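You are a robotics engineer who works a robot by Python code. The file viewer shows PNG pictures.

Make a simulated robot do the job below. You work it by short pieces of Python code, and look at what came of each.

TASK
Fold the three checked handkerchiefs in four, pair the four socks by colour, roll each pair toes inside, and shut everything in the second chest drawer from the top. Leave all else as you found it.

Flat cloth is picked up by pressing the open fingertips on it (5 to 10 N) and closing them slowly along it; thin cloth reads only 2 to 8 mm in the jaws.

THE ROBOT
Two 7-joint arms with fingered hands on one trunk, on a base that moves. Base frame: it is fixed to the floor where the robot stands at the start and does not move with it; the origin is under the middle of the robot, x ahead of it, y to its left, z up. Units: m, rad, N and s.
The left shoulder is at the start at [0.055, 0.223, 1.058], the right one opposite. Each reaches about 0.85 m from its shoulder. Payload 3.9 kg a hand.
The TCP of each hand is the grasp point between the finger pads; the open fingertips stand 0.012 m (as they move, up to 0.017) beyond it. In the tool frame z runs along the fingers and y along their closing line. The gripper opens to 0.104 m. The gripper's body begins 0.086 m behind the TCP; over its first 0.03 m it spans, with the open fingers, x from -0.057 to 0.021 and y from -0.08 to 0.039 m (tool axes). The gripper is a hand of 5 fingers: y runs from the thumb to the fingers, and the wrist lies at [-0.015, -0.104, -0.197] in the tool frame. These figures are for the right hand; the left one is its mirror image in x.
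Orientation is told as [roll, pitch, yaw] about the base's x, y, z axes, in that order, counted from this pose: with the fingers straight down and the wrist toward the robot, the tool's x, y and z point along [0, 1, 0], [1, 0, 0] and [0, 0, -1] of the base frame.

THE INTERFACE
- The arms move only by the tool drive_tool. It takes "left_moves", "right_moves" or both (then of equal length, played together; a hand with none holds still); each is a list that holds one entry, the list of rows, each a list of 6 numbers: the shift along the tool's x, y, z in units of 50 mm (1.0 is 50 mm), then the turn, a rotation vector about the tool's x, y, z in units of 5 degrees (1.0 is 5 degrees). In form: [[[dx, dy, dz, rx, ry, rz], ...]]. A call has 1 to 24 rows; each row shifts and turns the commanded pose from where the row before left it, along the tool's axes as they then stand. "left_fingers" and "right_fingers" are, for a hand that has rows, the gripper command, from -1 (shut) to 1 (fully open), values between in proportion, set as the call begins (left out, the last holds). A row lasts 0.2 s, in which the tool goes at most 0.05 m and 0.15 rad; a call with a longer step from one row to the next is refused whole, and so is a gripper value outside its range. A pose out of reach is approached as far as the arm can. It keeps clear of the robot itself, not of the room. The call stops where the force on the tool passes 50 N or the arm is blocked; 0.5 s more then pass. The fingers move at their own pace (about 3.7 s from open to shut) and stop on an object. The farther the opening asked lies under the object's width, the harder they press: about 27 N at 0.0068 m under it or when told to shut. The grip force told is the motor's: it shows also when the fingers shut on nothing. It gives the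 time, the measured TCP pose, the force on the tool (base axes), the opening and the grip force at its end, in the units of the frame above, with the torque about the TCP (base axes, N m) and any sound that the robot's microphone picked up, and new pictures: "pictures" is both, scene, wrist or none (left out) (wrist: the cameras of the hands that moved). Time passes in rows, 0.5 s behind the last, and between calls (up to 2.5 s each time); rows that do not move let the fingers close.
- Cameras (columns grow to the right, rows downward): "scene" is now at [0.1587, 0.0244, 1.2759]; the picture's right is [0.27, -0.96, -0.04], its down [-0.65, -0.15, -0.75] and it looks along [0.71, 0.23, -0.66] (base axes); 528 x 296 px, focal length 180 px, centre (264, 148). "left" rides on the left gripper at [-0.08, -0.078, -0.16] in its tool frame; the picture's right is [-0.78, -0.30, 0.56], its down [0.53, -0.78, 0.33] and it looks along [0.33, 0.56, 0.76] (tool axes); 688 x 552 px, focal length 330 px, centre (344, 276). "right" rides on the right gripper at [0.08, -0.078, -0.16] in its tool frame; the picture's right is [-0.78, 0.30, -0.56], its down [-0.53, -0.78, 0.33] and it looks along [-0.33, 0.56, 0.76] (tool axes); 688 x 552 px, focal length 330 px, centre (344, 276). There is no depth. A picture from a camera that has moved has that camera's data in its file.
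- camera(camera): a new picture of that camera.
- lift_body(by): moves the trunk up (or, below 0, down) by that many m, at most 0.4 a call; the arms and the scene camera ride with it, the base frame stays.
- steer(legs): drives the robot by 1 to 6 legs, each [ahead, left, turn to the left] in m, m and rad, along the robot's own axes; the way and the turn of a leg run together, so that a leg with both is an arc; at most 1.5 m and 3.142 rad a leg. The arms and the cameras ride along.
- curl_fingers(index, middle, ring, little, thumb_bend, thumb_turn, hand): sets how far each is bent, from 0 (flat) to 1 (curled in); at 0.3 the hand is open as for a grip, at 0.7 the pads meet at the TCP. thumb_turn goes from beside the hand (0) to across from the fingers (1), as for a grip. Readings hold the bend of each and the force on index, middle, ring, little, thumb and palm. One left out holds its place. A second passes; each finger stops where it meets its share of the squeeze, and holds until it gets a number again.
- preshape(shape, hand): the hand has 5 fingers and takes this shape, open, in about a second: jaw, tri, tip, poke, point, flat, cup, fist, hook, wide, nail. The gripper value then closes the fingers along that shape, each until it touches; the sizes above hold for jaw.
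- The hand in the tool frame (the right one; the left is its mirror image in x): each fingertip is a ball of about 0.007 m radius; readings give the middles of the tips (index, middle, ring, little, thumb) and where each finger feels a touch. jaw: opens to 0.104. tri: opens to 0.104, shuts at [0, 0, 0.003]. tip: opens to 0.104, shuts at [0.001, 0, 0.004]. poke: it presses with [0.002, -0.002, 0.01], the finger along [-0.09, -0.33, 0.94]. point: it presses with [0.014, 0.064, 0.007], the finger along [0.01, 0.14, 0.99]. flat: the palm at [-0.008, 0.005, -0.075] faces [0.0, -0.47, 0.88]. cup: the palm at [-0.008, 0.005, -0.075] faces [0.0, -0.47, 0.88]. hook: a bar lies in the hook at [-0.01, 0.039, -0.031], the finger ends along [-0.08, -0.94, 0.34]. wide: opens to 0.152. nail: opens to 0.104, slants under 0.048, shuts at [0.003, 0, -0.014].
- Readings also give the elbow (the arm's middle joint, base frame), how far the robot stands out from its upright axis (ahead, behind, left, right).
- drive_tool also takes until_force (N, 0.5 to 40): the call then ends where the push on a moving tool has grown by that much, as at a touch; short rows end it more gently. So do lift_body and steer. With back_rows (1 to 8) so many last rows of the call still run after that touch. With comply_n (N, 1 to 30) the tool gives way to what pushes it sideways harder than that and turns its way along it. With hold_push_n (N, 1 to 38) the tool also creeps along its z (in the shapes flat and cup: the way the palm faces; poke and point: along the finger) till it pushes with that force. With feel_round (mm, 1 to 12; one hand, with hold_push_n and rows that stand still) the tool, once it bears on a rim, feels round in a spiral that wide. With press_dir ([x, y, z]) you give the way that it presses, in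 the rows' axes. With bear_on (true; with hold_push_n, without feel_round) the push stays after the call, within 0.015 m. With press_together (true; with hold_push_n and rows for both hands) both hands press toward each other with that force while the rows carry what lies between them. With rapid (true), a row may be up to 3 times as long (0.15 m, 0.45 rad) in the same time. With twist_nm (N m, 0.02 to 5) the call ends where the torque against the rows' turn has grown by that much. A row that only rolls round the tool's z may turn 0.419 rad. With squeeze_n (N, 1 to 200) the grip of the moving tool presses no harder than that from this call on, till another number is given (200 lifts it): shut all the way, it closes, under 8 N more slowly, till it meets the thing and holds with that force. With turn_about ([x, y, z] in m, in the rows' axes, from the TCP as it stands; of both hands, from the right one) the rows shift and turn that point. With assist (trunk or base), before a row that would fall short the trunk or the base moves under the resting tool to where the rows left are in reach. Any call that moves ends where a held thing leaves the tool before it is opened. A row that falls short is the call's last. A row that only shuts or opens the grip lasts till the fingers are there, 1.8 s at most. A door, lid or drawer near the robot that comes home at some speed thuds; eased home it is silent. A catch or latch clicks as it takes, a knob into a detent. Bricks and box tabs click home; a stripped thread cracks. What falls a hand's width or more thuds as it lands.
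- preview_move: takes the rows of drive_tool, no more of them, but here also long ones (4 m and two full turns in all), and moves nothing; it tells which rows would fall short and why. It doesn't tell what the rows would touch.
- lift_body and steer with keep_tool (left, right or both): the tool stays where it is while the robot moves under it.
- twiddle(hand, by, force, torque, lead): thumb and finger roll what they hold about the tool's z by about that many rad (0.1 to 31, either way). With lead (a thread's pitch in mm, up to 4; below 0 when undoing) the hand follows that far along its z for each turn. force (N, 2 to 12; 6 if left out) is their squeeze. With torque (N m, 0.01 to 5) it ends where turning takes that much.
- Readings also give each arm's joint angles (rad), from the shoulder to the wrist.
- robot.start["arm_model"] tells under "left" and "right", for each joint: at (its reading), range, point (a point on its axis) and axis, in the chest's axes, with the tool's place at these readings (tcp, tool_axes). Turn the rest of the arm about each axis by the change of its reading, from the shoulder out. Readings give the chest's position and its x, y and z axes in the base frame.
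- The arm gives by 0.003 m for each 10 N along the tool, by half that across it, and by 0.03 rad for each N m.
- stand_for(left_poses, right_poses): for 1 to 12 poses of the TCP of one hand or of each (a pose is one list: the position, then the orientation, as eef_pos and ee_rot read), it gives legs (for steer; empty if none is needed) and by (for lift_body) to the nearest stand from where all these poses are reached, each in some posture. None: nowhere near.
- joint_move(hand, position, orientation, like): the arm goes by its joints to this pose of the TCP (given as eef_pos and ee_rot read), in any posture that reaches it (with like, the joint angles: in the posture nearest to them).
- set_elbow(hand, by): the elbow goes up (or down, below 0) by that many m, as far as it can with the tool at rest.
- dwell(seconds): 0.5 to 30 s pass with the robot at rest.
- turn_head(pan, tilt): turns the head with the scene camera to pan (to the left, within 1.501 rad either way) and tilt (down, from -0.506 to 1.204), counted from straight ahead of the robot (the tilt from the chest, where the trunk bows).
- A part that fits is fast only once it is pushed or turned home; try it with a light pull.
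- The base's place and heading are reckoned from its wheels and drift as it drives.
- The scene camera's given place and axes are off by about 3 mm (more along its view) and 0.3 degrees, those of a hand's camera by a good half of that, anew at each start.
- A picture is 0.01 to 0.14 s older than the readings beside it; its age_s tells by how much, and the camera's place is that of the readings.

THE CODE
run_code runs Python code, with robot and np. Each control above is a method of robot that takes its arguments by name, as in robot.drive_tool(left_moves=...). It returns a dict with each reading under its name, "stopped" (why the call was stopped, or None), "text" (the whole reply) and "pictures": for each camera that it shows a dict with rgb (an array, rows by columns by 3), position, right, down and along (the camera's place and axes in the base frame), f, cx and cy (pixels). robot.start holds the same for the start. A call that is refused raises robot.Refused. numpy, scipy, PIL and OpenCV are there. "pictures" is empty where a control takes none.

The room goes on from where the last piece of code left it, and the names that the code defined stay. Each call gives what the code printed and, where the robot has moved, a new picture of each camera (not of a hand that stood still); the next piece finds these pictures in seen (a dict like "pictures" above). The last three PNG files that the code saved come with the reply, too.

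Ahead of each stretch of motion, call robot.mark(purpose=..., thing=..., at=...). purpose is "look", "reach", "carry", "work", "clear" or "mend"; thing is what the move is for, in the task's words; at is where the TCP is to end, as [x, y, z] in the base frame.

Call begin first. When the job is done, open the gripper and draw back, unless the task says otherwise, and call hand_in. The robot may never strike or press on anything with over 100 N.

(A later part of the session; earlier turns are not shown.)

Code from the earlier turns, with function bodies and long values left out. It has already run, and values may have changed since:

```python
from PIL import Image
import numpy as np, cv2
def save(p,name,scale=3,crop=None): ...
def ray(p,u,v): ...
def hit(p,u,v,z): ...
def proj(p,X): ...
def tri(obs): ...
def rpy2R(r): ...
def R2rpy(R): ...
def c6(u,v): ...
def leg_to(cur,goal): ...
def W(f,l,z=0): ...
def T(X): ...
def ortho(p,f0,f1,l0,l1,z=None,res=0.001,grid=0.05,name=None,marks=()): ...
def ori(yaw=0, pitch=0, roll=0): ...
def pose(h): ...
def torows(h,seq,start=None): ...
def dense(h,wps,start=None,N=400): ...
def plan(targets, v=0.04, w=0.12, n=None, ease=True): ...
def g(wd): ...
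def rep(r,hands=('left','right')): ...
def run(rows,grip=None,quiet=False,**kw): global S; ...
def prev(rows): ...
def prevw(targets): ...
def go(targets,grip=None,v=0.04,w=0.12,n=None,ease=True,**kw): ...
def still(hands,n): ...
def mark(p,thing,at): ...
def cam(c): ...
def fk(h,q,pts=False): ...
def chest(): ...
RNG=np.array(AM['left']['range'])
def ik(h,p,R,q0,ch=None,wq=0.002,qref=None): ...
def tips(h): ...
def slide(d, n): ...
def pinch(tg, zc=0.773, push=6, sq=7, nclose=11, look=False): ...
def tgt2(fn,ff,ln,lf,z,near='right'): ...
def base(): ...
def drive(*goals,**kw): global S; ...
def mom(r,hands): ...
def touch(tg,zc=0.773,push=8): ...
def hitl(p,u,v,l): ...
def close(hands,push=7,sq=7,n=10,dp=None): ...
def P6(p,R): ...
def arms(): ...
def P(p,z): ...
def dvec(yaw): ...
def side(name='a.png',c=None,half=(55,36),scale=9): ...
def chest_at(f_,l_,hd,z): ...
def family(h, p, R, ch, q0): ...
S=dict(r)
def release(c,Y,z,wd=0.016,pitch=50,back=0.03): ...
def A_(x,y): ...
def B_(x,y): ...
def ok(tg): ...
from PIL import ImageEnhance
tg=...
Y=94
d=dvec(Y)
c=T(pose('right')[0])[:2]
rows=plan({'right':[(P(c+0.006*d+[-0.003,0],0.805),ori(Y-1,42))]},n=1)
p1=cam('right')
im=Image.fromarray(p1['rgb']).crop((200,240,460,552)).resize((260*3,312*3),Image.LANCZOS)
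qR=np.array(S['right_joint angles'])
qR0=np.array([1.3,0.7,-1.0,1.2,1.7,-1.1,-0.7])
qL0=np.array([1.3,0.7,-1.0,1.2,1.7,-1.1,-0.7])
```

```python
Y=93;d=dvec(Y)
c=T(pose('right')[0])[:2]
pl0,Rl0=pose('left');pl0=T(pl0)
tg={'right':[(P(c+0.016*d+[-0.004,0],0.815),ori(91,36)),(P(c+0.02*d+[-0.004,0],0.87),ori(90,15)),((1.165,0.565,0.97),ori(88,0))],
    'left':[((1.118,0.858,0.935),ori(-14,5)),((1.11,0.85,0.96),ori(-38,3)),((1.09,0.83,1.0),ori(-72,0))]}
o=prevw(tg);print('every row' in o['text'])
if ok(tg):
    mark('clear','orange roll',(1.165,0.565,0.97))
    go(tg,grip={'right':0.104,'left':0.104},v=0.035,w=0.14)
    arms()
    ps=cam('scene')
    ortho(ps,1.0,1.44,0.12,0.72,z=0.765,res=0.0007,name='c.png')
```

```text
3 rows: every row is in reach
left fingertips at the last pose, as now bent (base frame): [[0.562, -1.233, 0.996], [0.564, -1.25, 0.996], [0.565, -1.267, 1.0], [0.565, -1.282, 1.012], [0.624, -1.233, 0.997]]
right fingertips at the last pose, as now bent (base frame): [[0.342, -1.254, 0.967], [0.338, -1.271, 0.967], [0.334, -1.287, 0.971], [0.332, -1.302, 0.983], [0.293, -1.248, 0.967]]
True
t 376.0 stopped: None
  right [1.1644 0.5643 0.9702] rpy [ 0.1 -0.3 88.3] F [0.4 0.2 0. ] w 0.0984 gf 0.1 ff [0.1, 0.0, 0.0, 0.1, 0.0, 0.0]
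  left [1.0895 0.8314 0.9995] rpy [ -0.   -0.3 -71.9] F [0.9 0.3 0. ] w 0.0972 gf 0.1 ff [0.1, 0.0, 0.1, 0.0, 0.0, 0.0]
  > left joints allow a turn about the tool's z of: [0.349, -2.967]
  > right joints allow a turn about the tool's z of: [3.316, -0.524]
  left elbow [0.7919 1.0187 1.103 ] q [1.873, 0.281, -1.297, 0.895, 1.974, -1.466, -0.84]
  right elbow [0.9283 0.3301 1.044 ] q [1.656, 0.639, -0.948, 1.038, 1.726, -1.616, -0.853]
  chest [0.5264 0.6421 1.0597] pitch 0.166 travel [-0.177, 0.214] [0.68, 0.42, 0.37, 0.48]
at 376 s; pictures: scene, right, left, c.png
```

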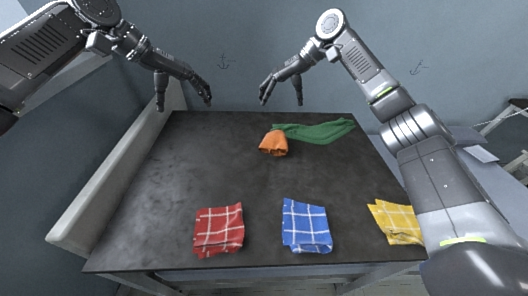

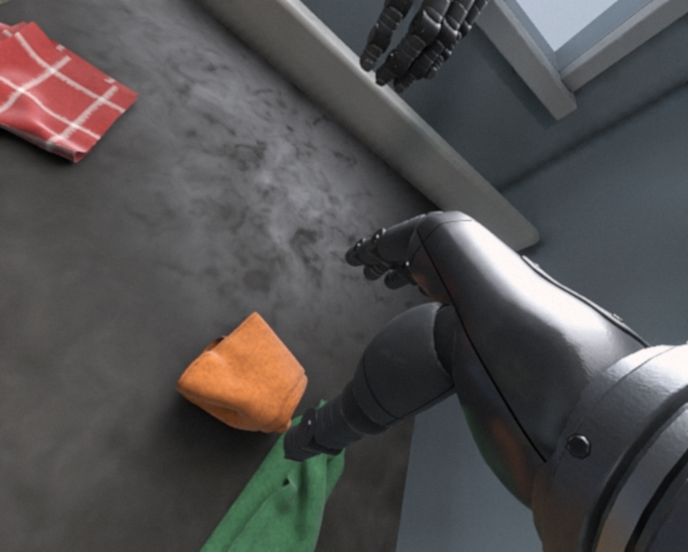

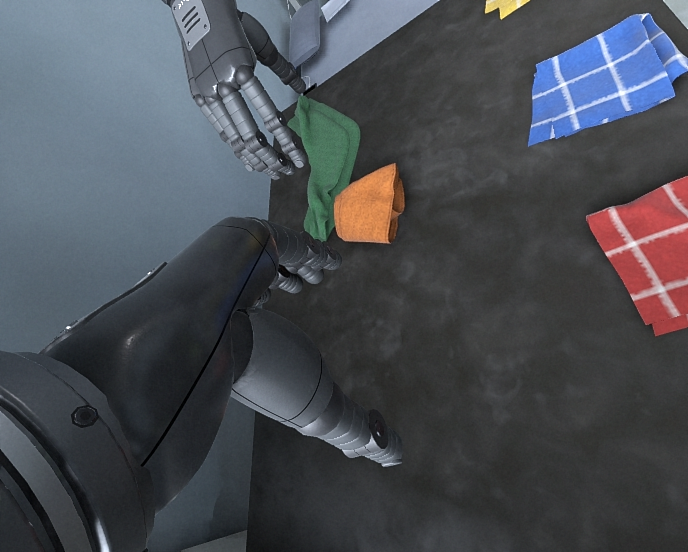

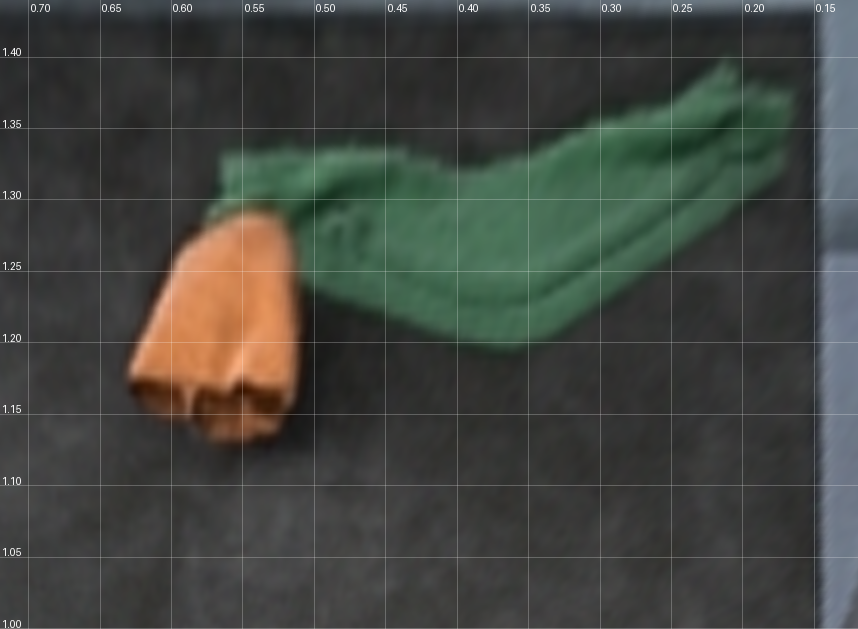

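```python
pL=cam('left');pR=cam('right')
save(pL,'a.png',6,(310,140,430,260)); save(pR,'b.png',5,(160,295,330,450))
ortho(pR,1.08,1.30,0.46,0.68,z=0.785,res=0.0003,name='c.png')
```

```text
at 378 s; pictures: a.png, b.png, c.png
```

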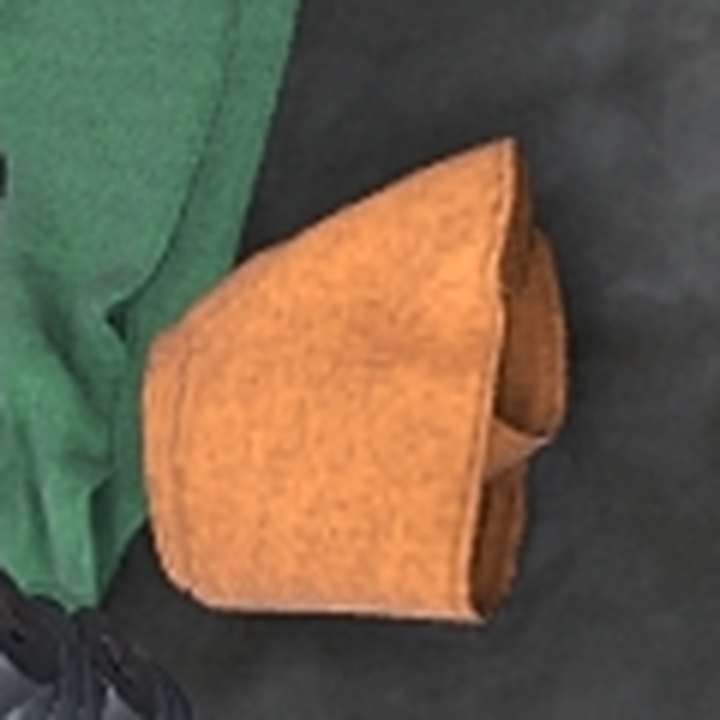

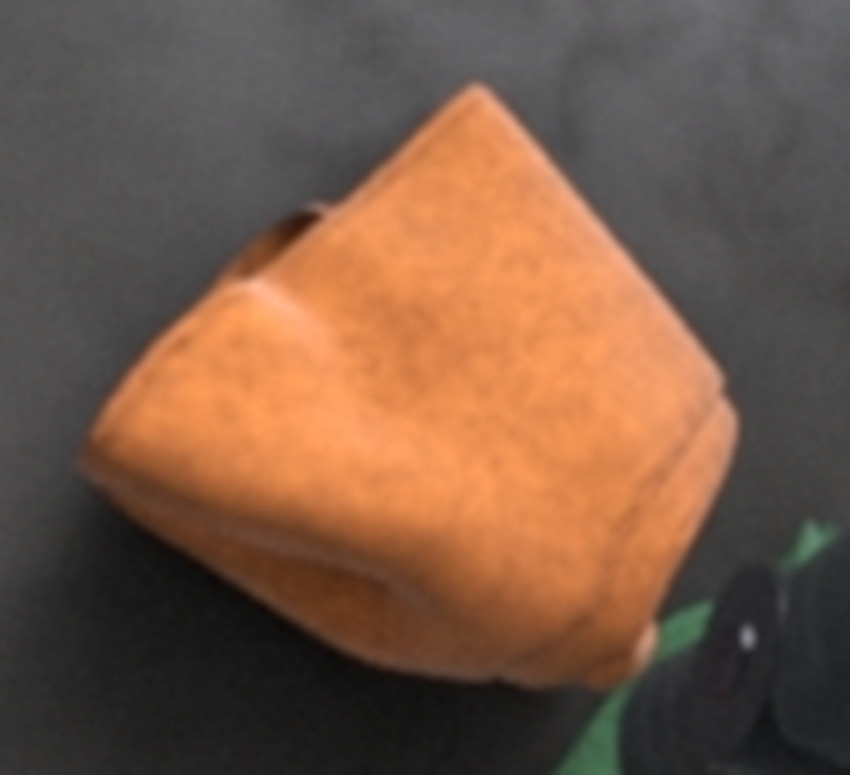

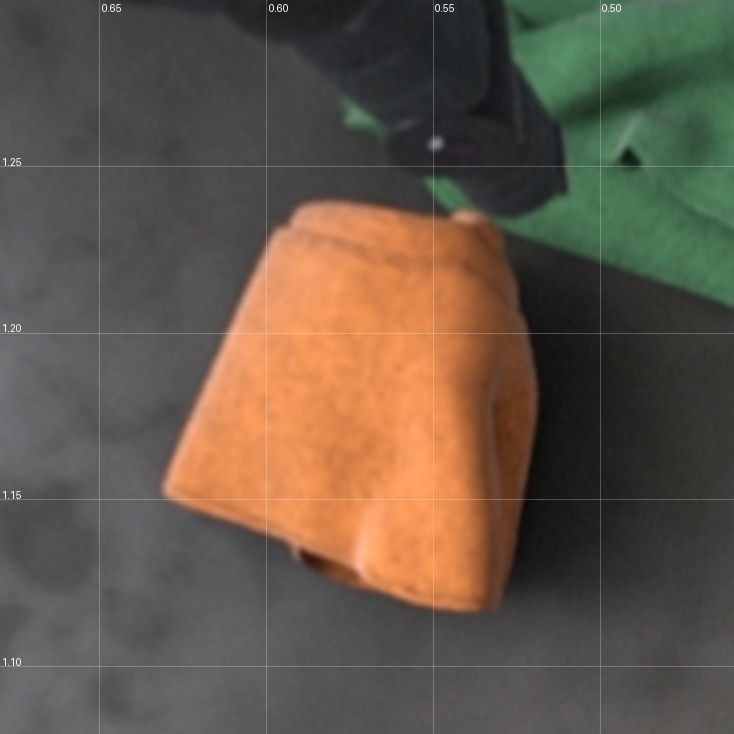

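```python
mark('reach','green pair and orange roll',(1.165,0.325,0.83))
drive((0.509,0.40,15))
r=robot.lift_body(by=-0.135);S=dict(r);rep(r,['left','right']);arms()
ps=cam('scene');pL=cam('left');pR=cam('right')
ortho(ps,1.0,1.44,0.12,0.72,z=0.765,res=0.0007,name='c.png')
ortho(pL,1.08,1.30,0.46,0.68,z=0.785,res=0.0003,name='a.png')
ortho(pR,1.12,1.42,0.15,0.6,z=0.765,res=0.0005,name='b.png')
```

```text
base [ 0.5101  0.3942 15.5272] None [0.68, 0.42, 0.37, 0.48]
t 382.9 stopped: None
  left [1.0881 0.5959 0.8665] rpy [  0.1   0.1 -71.1] F [0.6 0.1 0. ] w 0.0972 gf 0.1 ff [0.0, 0.0, 0.1, 0.1, 0.0, 0.1]
  right [1.1669 0.3304 0.8376] rpy [-0.   0.2 88.6] F [ 0.4 -0.   0.4] w 0.0984 gf 0.0 ff [0.0, 0.0, 0.1, 0.0, 0.0, 0.1]
  left elbow [0.863  0.7935 0.86  ] q [1.868, 0.236, -0.653, 1.29, 1.503, -1.813, -0.511]
  right elbow [0.9955 0.1092 0.824 ] q [1.703, 0.621, -0.459, 1.4, 1.518, -1.902, -0.599]
  chest [0.5996 0.4202 0.9018] pitch 0.418 travel [-0.043, 0.349] [0.68, 0.46, 0.36, 0.48]
at 383 s; pictures: scene, right, left, c.png, a.png, b.png
```

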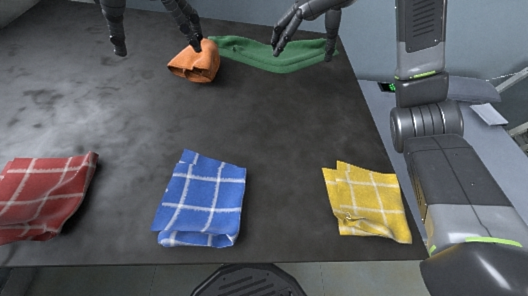

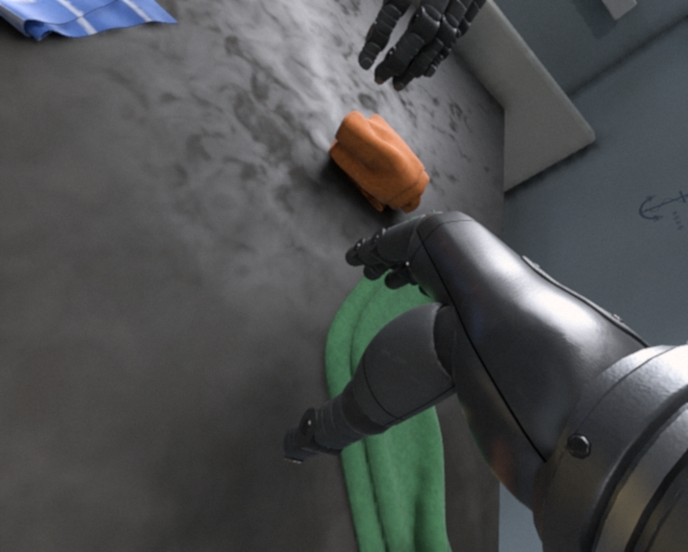

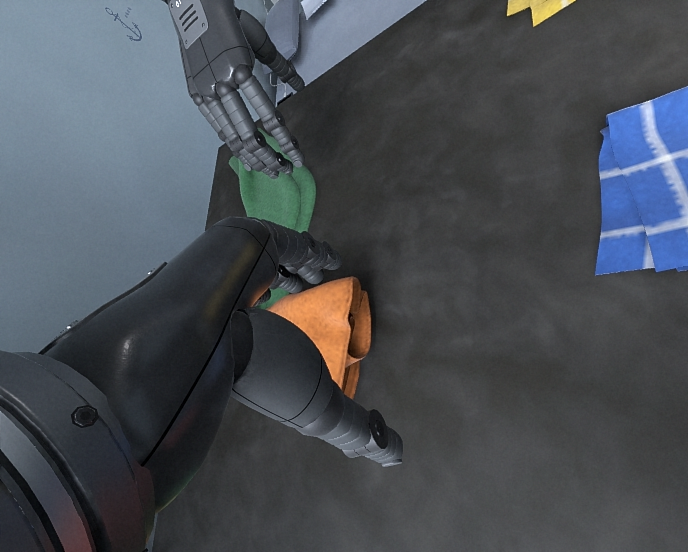

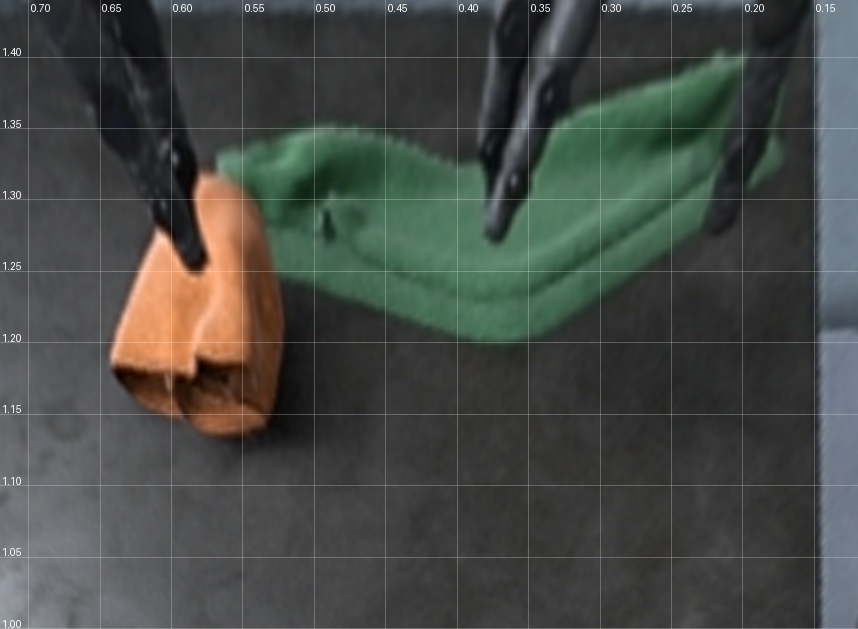

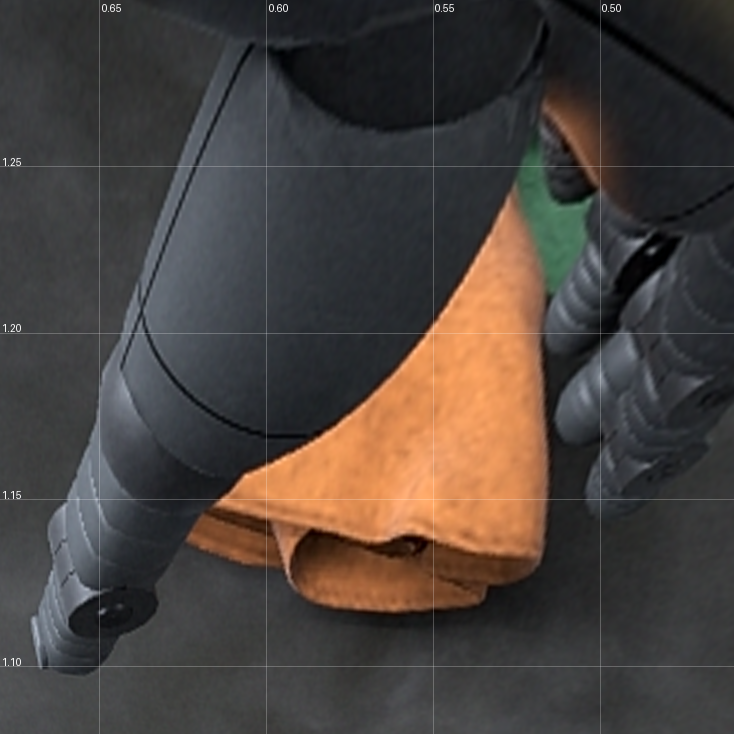

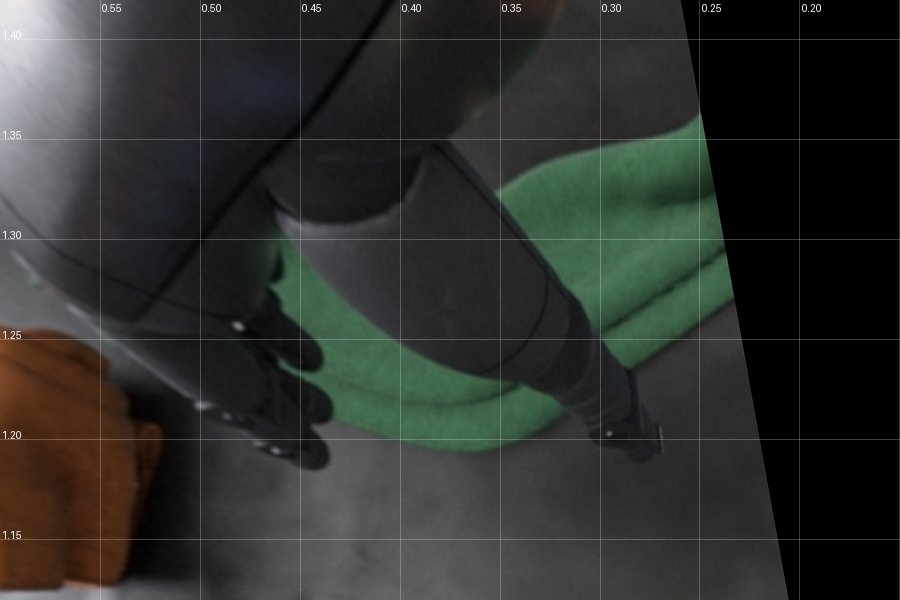

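```python
def elb(h,wps,ch=None,q=None):
    q=np.array(S[h+'_joint angles']) if q is None else q
    c,C=ch or chest()
    for p,R in wps:
        q,ep,er=ik(h,W(*p),R,q,(c,C))
        print(' ',h,np.round(p,3),'err %.3f %.2f'%(ep,er),'elbow',T(C@fk(h,q,True)[2][3]+c).round(3),'q',q.round(2))
    return q
elb('left',[((1.168,0.571,0.83),ori(-85,0)),((1.168,0.571,0.773),ori(-85,0)),((1.168,0.6,0.86),ori(-80,0)),((1.13,0.8,0.90),ori(-50,10))])
elb('right',[((1.283,0.335,0.80),ori(95,0)),((1.283,0.335,0.774),ori(95,0)),((1.2,0.345,0.774),ori(85,0)),((1.10,0.35,0.774),ori(74,0))])
for e,q in family('right',W(1.10,0.35,0.774),ori(74,0),chest(),S['right_joint angles']): print(e.round(3),q.round(2))
```

```text
left [1.168 0.571 0.83 ] err 0.000 0.00 elbow [0.895 0.707 0.912] q [ 2.03 -0.04 -0.73  0.55  1.46 -1.77 -1.11]
  left [1.168 0.571 0.773] err 0.000 0.00 elbow [0.892 0.721 0.867] q [ 1.9   0.01 -0.75  0.69  1.44 -1.71 -1.1 ]
  left [1.168 0.6   0.86 ] err 0.000 0.00 elbow [0.89  0.721 0.93 ] q [ 2.09  0.01 -0.72  0.54  1.46 -1.79 -1.06]
  left [1.13 0.8  0.9 ] err 0.000 0.00 elbow [0.82  0.861 0.89 ] q [ 1.95  0.48 -0.53  0.92  1.46 -1.73 -0.73]
  right [1.283 0.335 0.8  ] err 0.000 0.00 elbow [1.02  0.195 0.906] q [ 2.01  0.37 -0.64  0.44  1.35 -1.8  -1.28]
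  right [1.283 0.335 0.774] err 0.000 0.00 elbow [1.02  0.188 0.884] q [ 1.94  0.39 -0.63  0.51  1.36 -1.78 -1.27]
  right [1.2   0.345 0.774] err 0.000 0.00 elbow [0.993 0.113 0.797] q [ 1.61  0.6  -0.51  1.33  1.43 -1.76 -0.67]
  right [1.1   0.35  0.774] err 0.000 0.00 elbow [0.959 0.068 0.761] q [ 1.4   0.73 -0.41  1.89  1.42 -1.73 -0.18]
[0.959 0.07  0.759] [ 1.4   0.72 -0.4   1.89  1.42 -1.74 -0.18]
[0.953 0.032 0.802] [ 1.54  0.88 -0.65  1.89  1.55 -1.54 -0.16]
[0.946 0.01  0.841] [ 1.7   0.99 -0.9   1.89  1.65 -1.38 -0.17]
[ 0.94  -0.002  0.874] [ 1.89  1.05 -1.15  1.89  1.73 -1.26 -0.18]
[ 0.934 -0.008  0.903] [ 2.08  1.07 -1.4   1.89  1.81 -1.16 -0.21]
[ 0.928 -0.01   0.932] [ 2.28  1.08 -1.65  1.89  1.89 -1.06 -0.24]
[ 0.922 -0.009  0.961] [ 2.48  1.06 -1.9   1.89  1.98 -0.96 -0.28]
[ 0.914 -0.003  0.993] [ 2.67  1.01 -2.15  1.89  2.1  -0.86 -0.35]
[0.905 0.009 1.031] [ 2.84  0.93 -2.4   1.89  2.27 -0.74 -0.46]
at 383 s; pictures: none, as the robot has not moved
```

```python
r=robot.set_elbow(hand='right',by=0.14);S=dict(r)
r=robot.preshape(shape='wide',hand='left');S=dict(r);arms()
elb('right',[((1.283,0.335,0.80),ori(95,0)),((1.283,0.335,0.774),ori(95,0)),((1.2,0.345,0.774),ori(85,0)),((1.10,0.35,0.774),ori(74,0))])
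print(S['left_fingertips'],S['left_gripper_width'] if 'left_gripper_width' in S else [k for k in S if 'left' in k])
tg={'left':[((1.14,0.58,0.855),ori(-80,0)),((1.168,0.571,0.82),ori(-86,0))],'right':[((1.24,0.333,0.825),ori(93,0)),((1.283,0.335,0.795),ori(96,0))]}
print(ok(tg))
```

```text
left elbow [0.8642 0.7927 0.859 ] q [1.874, 0.236, -0.653, 1.286, 1.504, -1.817, -0.511]
  right elbow [0.9541 0.0332 0.962 ] q [2.374, 0.904, -1.662, 1.403, 2.203, -1.332, -0.764]
  chest [0.6015 0.4204 0.8997] pitch 0.422 travel [-0.043, 0.349] [0.68, 0.46, 0.36, 0.54]
  right [1.283 0.335 0.8  ] err 0.000 0.00 elbow [1.015 0.171 0.943] q [ 2.21  0.46 -1.62  0.46  2.25 -1.6  -1.32]
  right [1.283 0.335 0.774] err 0.000 0.00 elbow [1.016 0.161 0.93 ] q [ 2.17  0.49 -1.62  0.53  2.25 -1.55 -1.32]
  right [1.2   0.345 0.774] err 0.000 0.00 elbow [0.974 0.048 0.934] q [ 2.24  0.86 -1.67  1.34  2.14 -1.21 -0.79]
  right [1.1   0.35  0.774] err 0.000 0.00 elbow [ 0.928 -0.011  0.936] q [ 2.33  1.08 -1.7   1.89  1.91 -1.04 -0.24]
[[-0.0056, 0.0823, -0.0128], [0.0122, 0.0816, -0.0115], [0.0283, 0.0815, -0.0148], [0.0449, 0.0757, -0.0356], [0.0002, -0.083, -0.0149]] 0.1501
True
at 388 s; pictures: scene, left
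```

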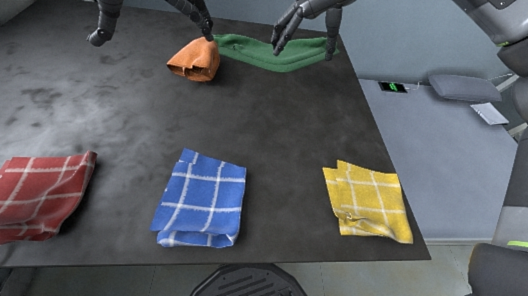

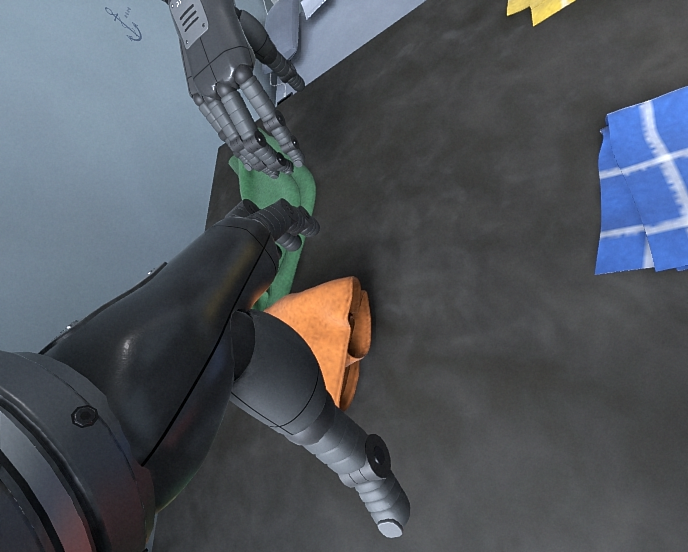

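```python
tg={'left':[((1.14,0.58,0.855),ori(-80,0)),((1.168,0.571,0.825),ori(-86,0)),((1.168,0.571,0.776),ori(-86,0))],
    'right':[((1.22,0.333,0.83),ori(93,0)),((1.265,0.335,0.812),ori(98,0)),((1.282,0.335,0.79),ori(100,0))]}
if ok(tg):
    mark('reach','orange roll',(1.168,0.571,0.776))
    go(tg,grip={'left':0.0875},v=0.025)
    arms();print(tips('left'));print(tips('right'))
    side('a.png',(1.17,0.57,0.78),half=(50,34),scale=9)
else: print(prevw(tg)['text'])
```

```text
t 391.2 stopped: None
  left [1.168  0.5693 0.7759] rpy [  0.    0.2 -86.1] F [0.6 0.4 0.2] w 0.1277 gf 0.0 ff [0.0, 0.0, 0.0, 0.0, 0.1, 0.0]
  right [1.2843 0.335  0.79  ] rpy [  0.1  -0.2 100. ] F [0.3 0.2 0.1] w 0.0984 gf 0.2 ff [0.0, 0.0, 0.0, 0.1, 0.0, 0.0]
  > left joints allow a turn about the tool's z of: [0.175, -3.142]
  > right joints allow a turn about the tool's z of: [0.0, 0.0]
  left elbow [0.8884 0.7303 0.882 ] q [1.948, 0.04, -0.911, 0.689, 1.609, -1.669, -1.107]
  right elbow [1.0149 0.2081 0.941 ] q [2.175, 0.349, -1.602, 0.234, 2.238, -1.714, -1.489]
  chest [0.6012 0.4205 0.9018] pitch 0.419 travel [-0.043, 0.349] [0.8, 0.46, 0.3, 0.42]
[[1.1673 0.4985 0.7793]
 [1.1833 0.4994 0.7788]
 [1.2002 0.5001 0.7826]
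 [1.2162 0.5044 0.8035]
 [1.163  0.6404 0.7807]]
[[1.268  0.3922 0.7876]
 [1.2848 0.3949 0.7859]
 [1.3011 0.3988 0.7895]
 [1.3172 0.3973 0.8093]
 [1.2944 0.2771 0.788 ]]
at 391 s; pictures: scene, right, left, a.png
```

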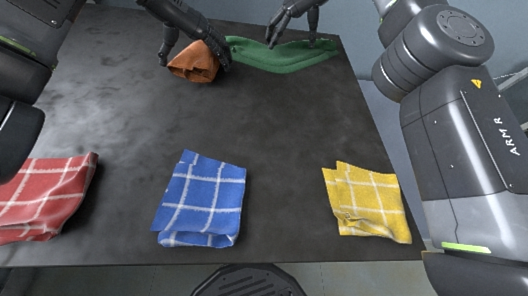

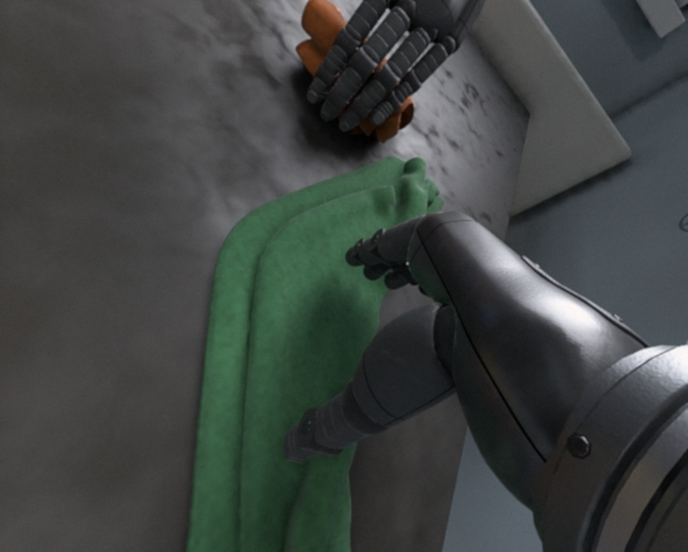

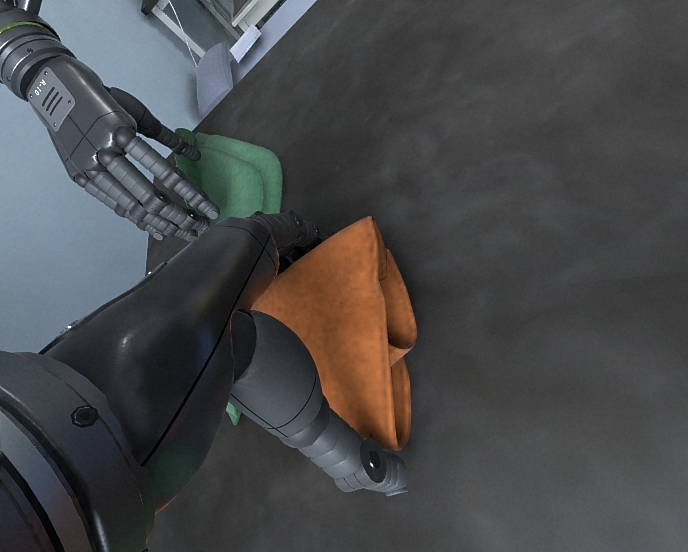

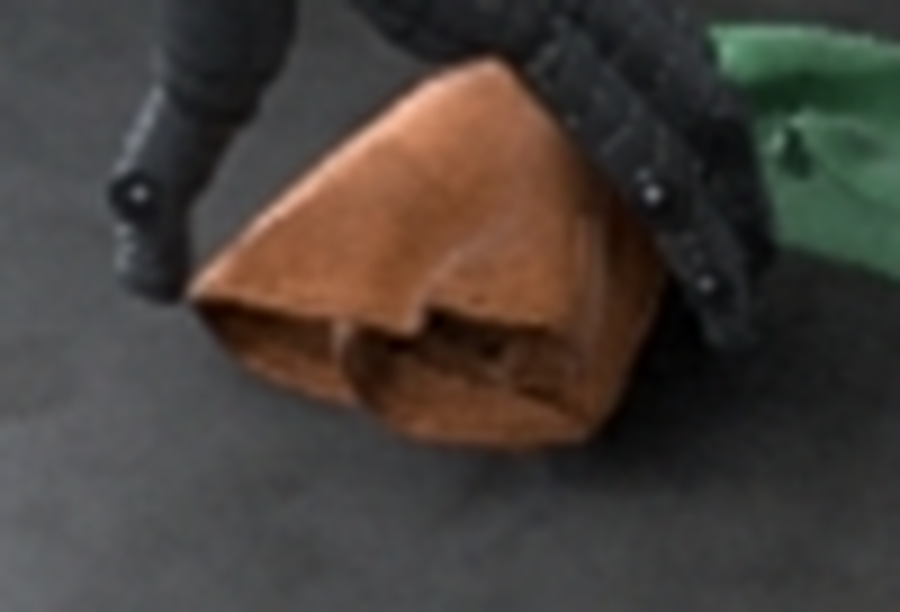

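```python
rows=plan({'left':[((1.175,0.569,0.7735),ori(-86,0))]},n=2);rows['left']+=[[0.]*6]*11
r=run(rows,grip={'left':0.026},hold_push_n=2,squeeze_n=7)
print(tips('left'))
side('a.png',(1.17,0.57,0.79),half=(50,34),scale=9)
pR=cam('right');save(pR,'b.png',4,(260,0,480,170))
```

```text
t 394.4 stopped: None
  left [1.1758 0.5689 0.7717] rpy [  0.    0.2 -86.1] F [ 0.4 -0.5  3.3] w 0.0241 gf 0.8 ff [0.0, 0.1, 0.0, 0.0, 2.5, 0.0]
  > left_mean force: [0.17, -0.41, 1.48]
  > left_touch: [-, -, -, -, [-0.0035, -0.0276, 0.0119]]
  > right_mean force: [0.13, -0.28, 0.04]
  > left joints allow a turn about the tool's z of: [0.0, -2.967]
[[1.1711 0.5501 0.7678]
 [1.1879 0.5547 0.7679]
 [1.2043 0.5606 0.7716]
 [1.2195 0.5596 0.7841]
 [1.1744 0.5926 0.7688]]
at 395 s; pictures: scene, left, a.png, b.png
```

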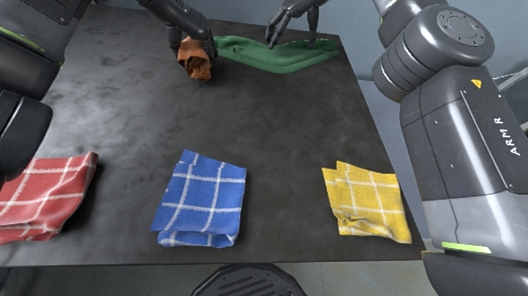

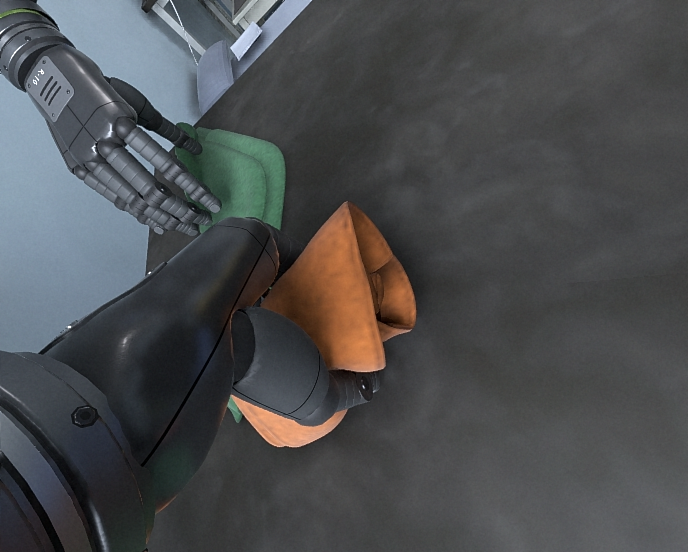

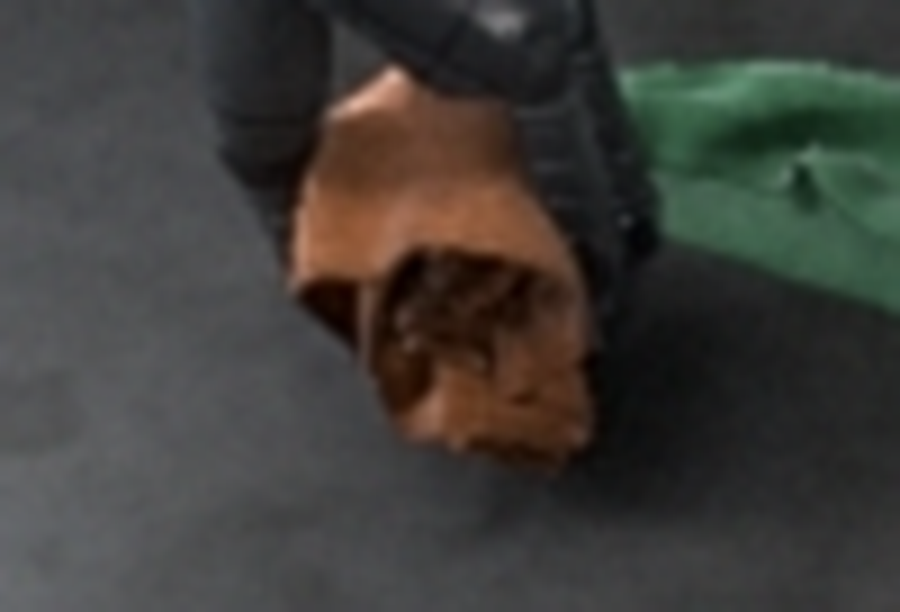

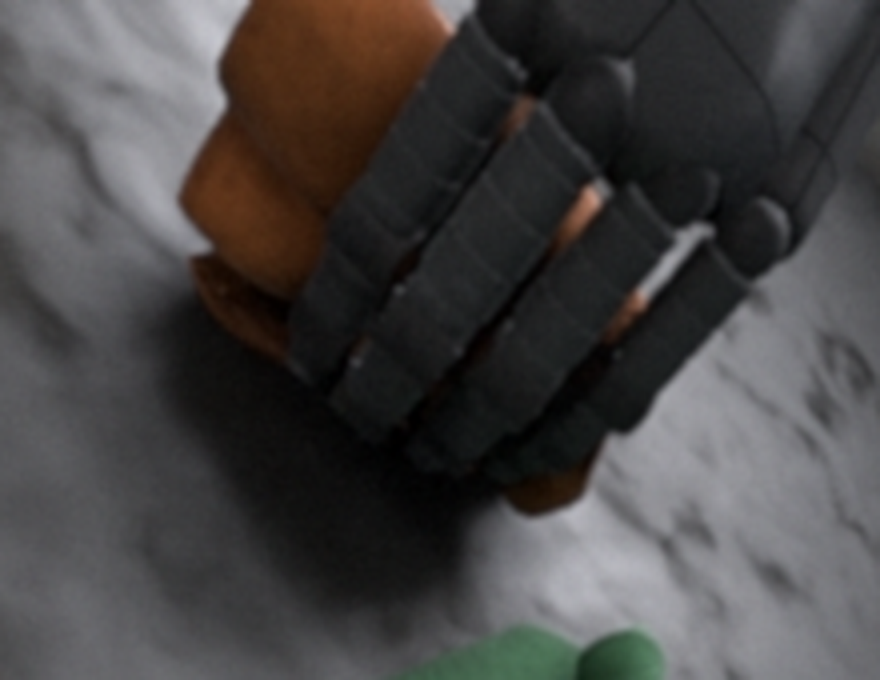

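```python
mark('carry','orange roll',(1.17,0.585,0.81))
go({'left':[((1.175,0.571,0.785),ori(-86,0)),((1.17,0.582,0.81),ori(-85,0))]},v=0.01)
side('a.png',(1.17,0.58,0.80),half=(50,34),scale=9)
pR=cam('right');save(pR,'b.png',4,(260,0,480,170))
```

```text
t 396.7 stopped: None
  left [1.17   0.583  0.8088] rpy [  0.2  -0.2 -85.1] F [ 0.1  0.3 -0.2] w 0.0146 gf 0.7 ff [0.1, 0.1, 0.0, 0.0, 0.0, 0.0]
  > left joints allow a turn about the tool's z of: [0.0, -2.967]
at 397 s; pictures: scene, left, a.png, b.png
```

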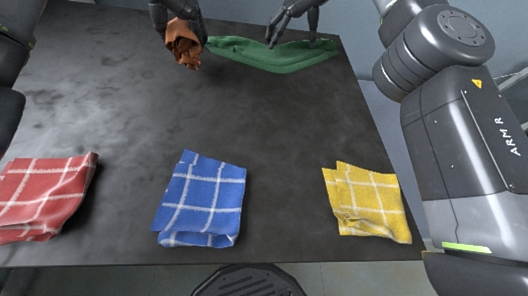

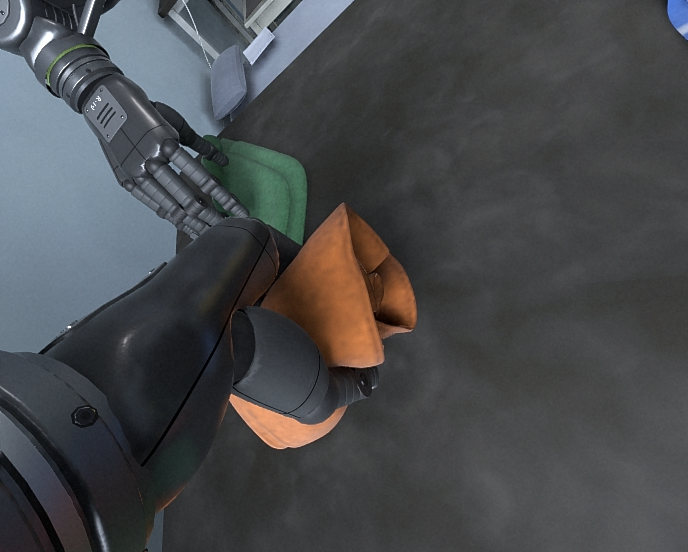

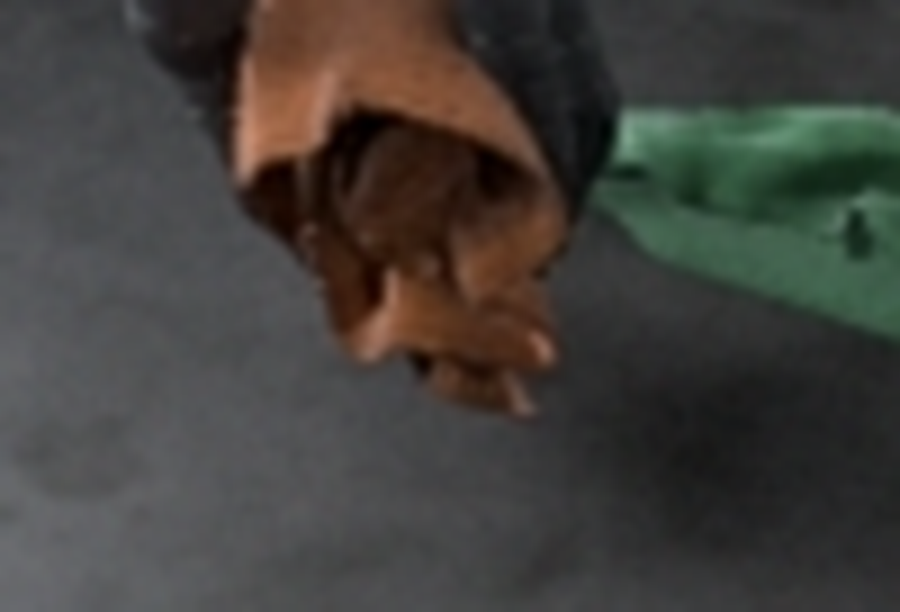

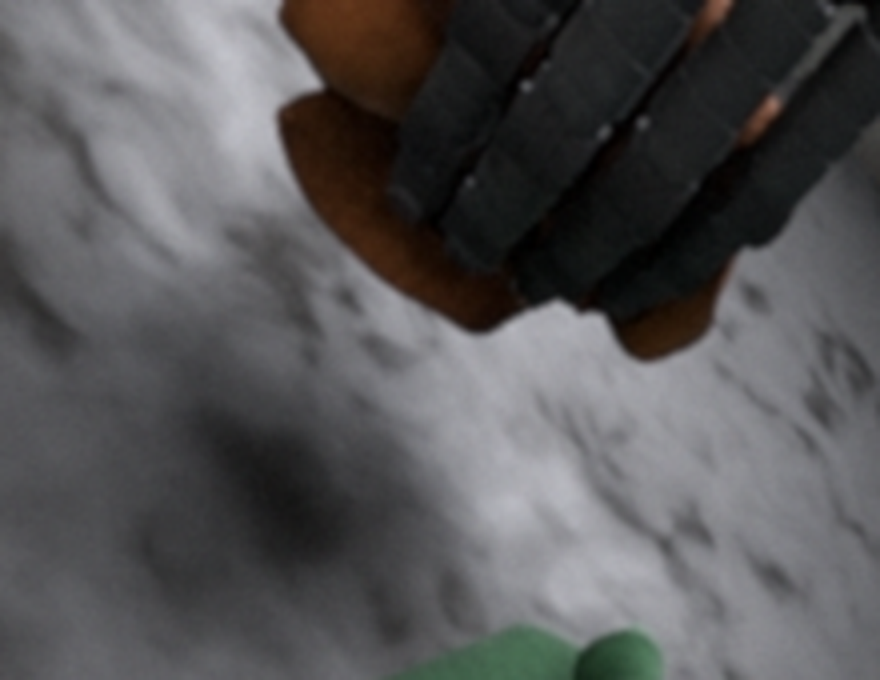

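```python
tg={'left':[((1.16,0.63,0.84),ori(-78,0)),((1.13,0.80,0.865),ori(-50,0))]}
print(ok(tg))
mark('carry','orange roll',(1.13,0.80,0.865))
go(tg,v=0.03)
mark('work','slide the green pair nearer',(1.282,0.335,0.775))
touch({'right':((1.282,0.335),ori(100,0))},zc=0.7745,push=5)
arms()
side('a.png',(1.26,0.37,0.77),half=(70,34),scale=7)
```

```text
True
t 400.0 stopped: None
  left [1.1285 0.8    0.8636] rpy [ -0.3  -0.1 -49.7] F [ 0.4  0.3 -0.1] w 0.0146 gf 0.1 ff [0.0, 0.0, 0.1, 0.0, 0.0, 0.0]
  > left joints allow a turn about the tool's z of: [0.349, -2.967]
t 401.4 stopped: None
  right [1.2813 0.3355 0.7731] rpy [-0.3 -0.4 99.8] F [ 1.7 -0.2  6.8] w 0.0969 gf 0.0 ff [0.0, 0.0, 0.0, 0.0, 0.0, 0.0]
  > left_mean force: [0.34, -0.42, -0.01]
  > right_mean force: [-0.55, -1.4, 6.33]
  > right joints allow a turn about the tool's z of: [3.316, 0.0]
  right Fz 6.8 M tool [-0.19 -0.04  0.  ] tip z [0.7708 0.7708 0.773  0.7929 0.7724]
  left elbow [0.8133 0.8659 0.902 ] q [1.998, 0.515, -0.798, 0.93, 1.536, -1.703, -0.703]
  right elbow [1.0139 0.1783 0.931 ] q [2.14, 0.442, -1.583, 0.419, 2.231, -1.628, -1.429]
  chest [0.5996 0.4211 0.9029] pitch 0.416 travel [-0.043, 0.349] [0.79, 0.46, 0.45, 0.42]
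at 402 s; pictures: scene, right, left, a.png
```

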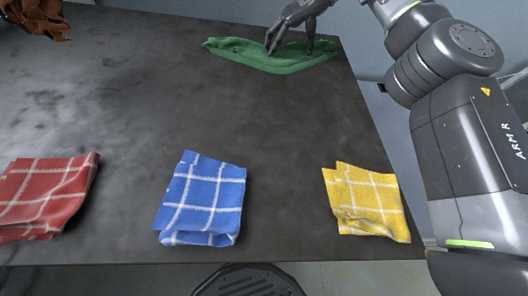

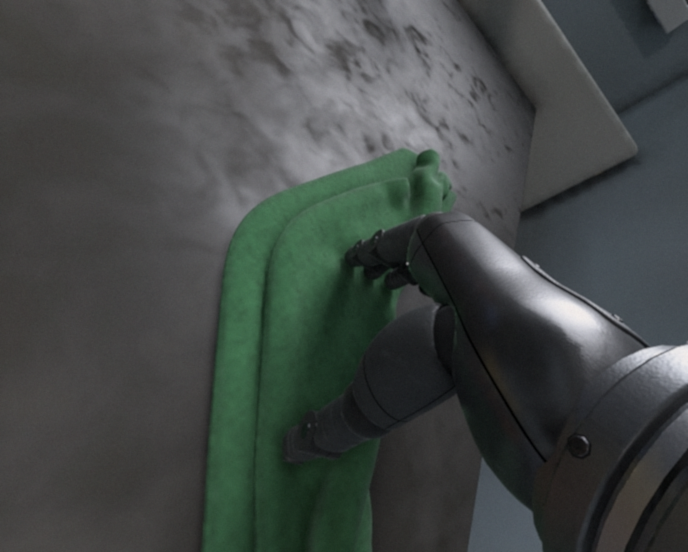

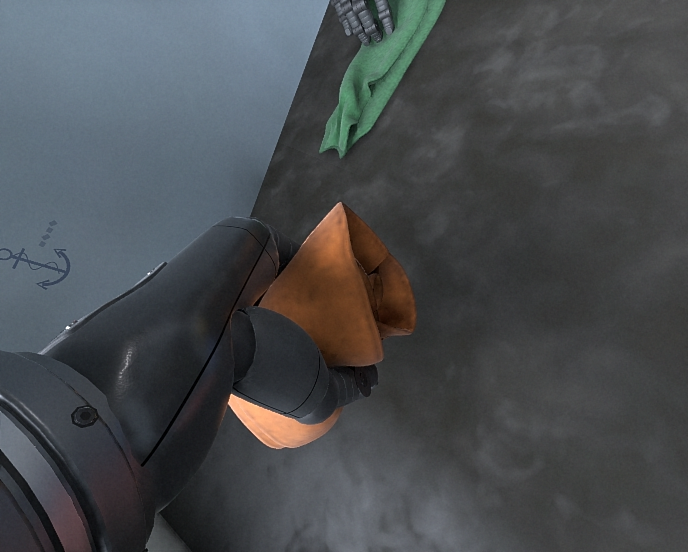

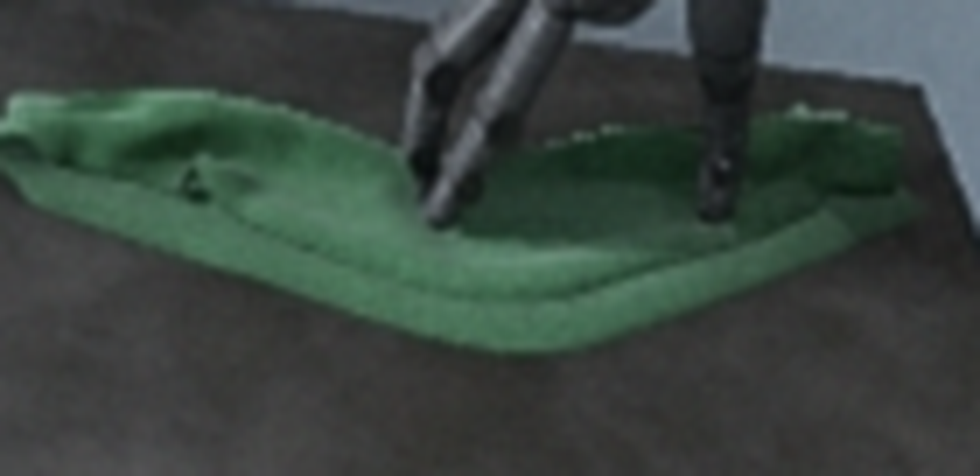

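```python
z=T(pose('right')[0])[2]
mark('work','slide the green pair nearer',(1.09,0.37,0.773))
go({'right':[((1.23,0.343,z),ori(94,0))]},v=0.012,hold_push_n=5)
mom(S,['right'])
ps=side('a.png',(1.23,0.37,0.77),half=(80,40),scale=6)
```

```text
t 403.2 stopped: None
  right [1.2278 0.3427 0.7738] rpy [-0.2 -0.1 94. ] F [1.5 0.  4.5] w 0.0928 gf 0.1 ff [0.0, 0.1, 0.1, 0.0, 0.0, 0.0]
  > right joints allow a turn about the tool's z of: [3.665, -0.698]
  right Fz 4.5 M tool [-0.18 -0.06  0.02] tip z [0.7712 0.7702 0.7733 0.7932 0.7712]
at 403 s; pictures: scene, right, a.png
```

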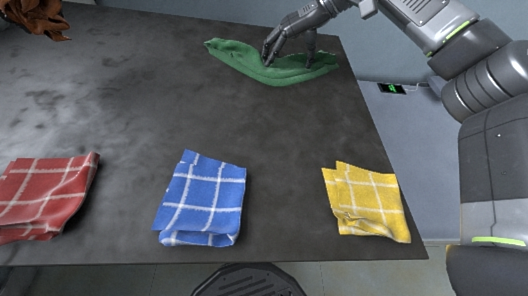

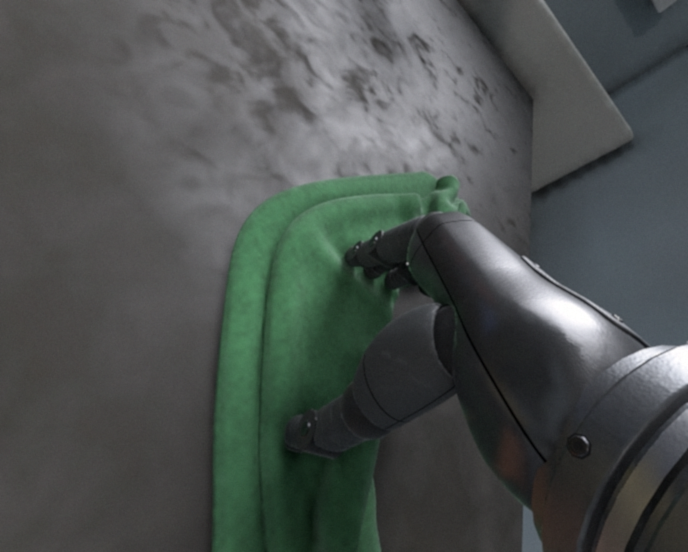

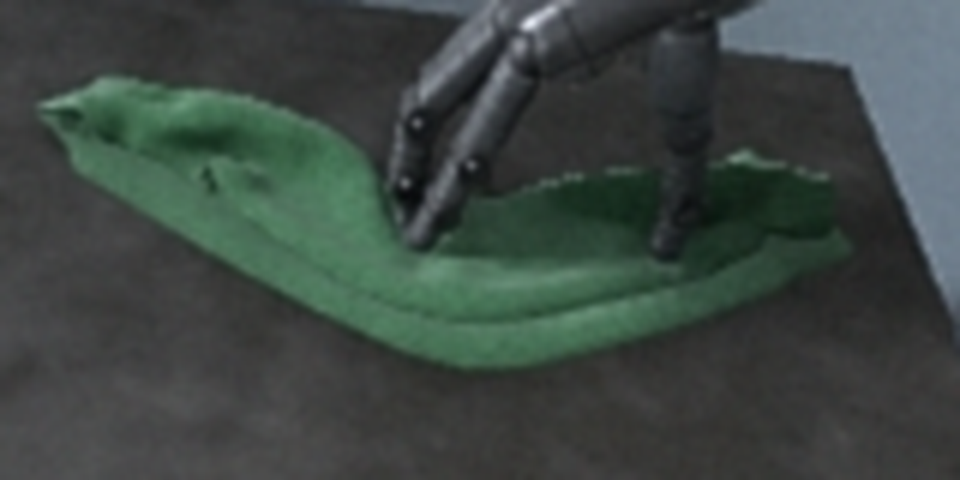

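```python
z=T(pose('right')[0])[2]
tg={'right':[((1.17,0.352,z),ori(80,0)),((1.105,0.365,z),ori(68,0))]}
print(ok(tg))
go(tg,v=0.016,hold_push_n=5)
mom(S,['right']);arms()
ps=side('a.png',(1.16,0.39,0.77),half=(90,50),scale=5)
ortho(ps,0.97,1.37,0.15,0.68,z=0.765,res=0.0006,name='c.png')
```

```text
True
t 408.4 stopped: None
  right [1.1048 0.3647 0.7738] rpy [-0.1 -0.1 67.9] F [ 1.6 -0.6  5.6] w 0.101 gf 0.1 ff [0.0, 0.0, 0.1, 0.0, 0.0, 0.0]
  > right joints allow a turn about the tool's z of: [3.316, -2.793]
  right Fz 5.6 M tool [-0.24 -0.08  0.04] tip z [0.7715 0.7701 0.7733 0.7932 0.7716]
  left elbow [0.8133 0.8659 0.903 ] q [2.0, 0.513, -0.798, 0.927, 1.536, -1.703, -0.705]
  right elbow [ 0.931  -0.0033  0.936 ] q [2.279, 1.049, -1.649, 1.909, 1.791, -1.031, -0.058]
  chest [0.5992 0.4205 0.9029] pitch 0.416 travel [-0.043, 0.349] [0.77, 0.46, 0.45, 0.57]
at 409 s; pictures: scene, right, a.png, c.png
```

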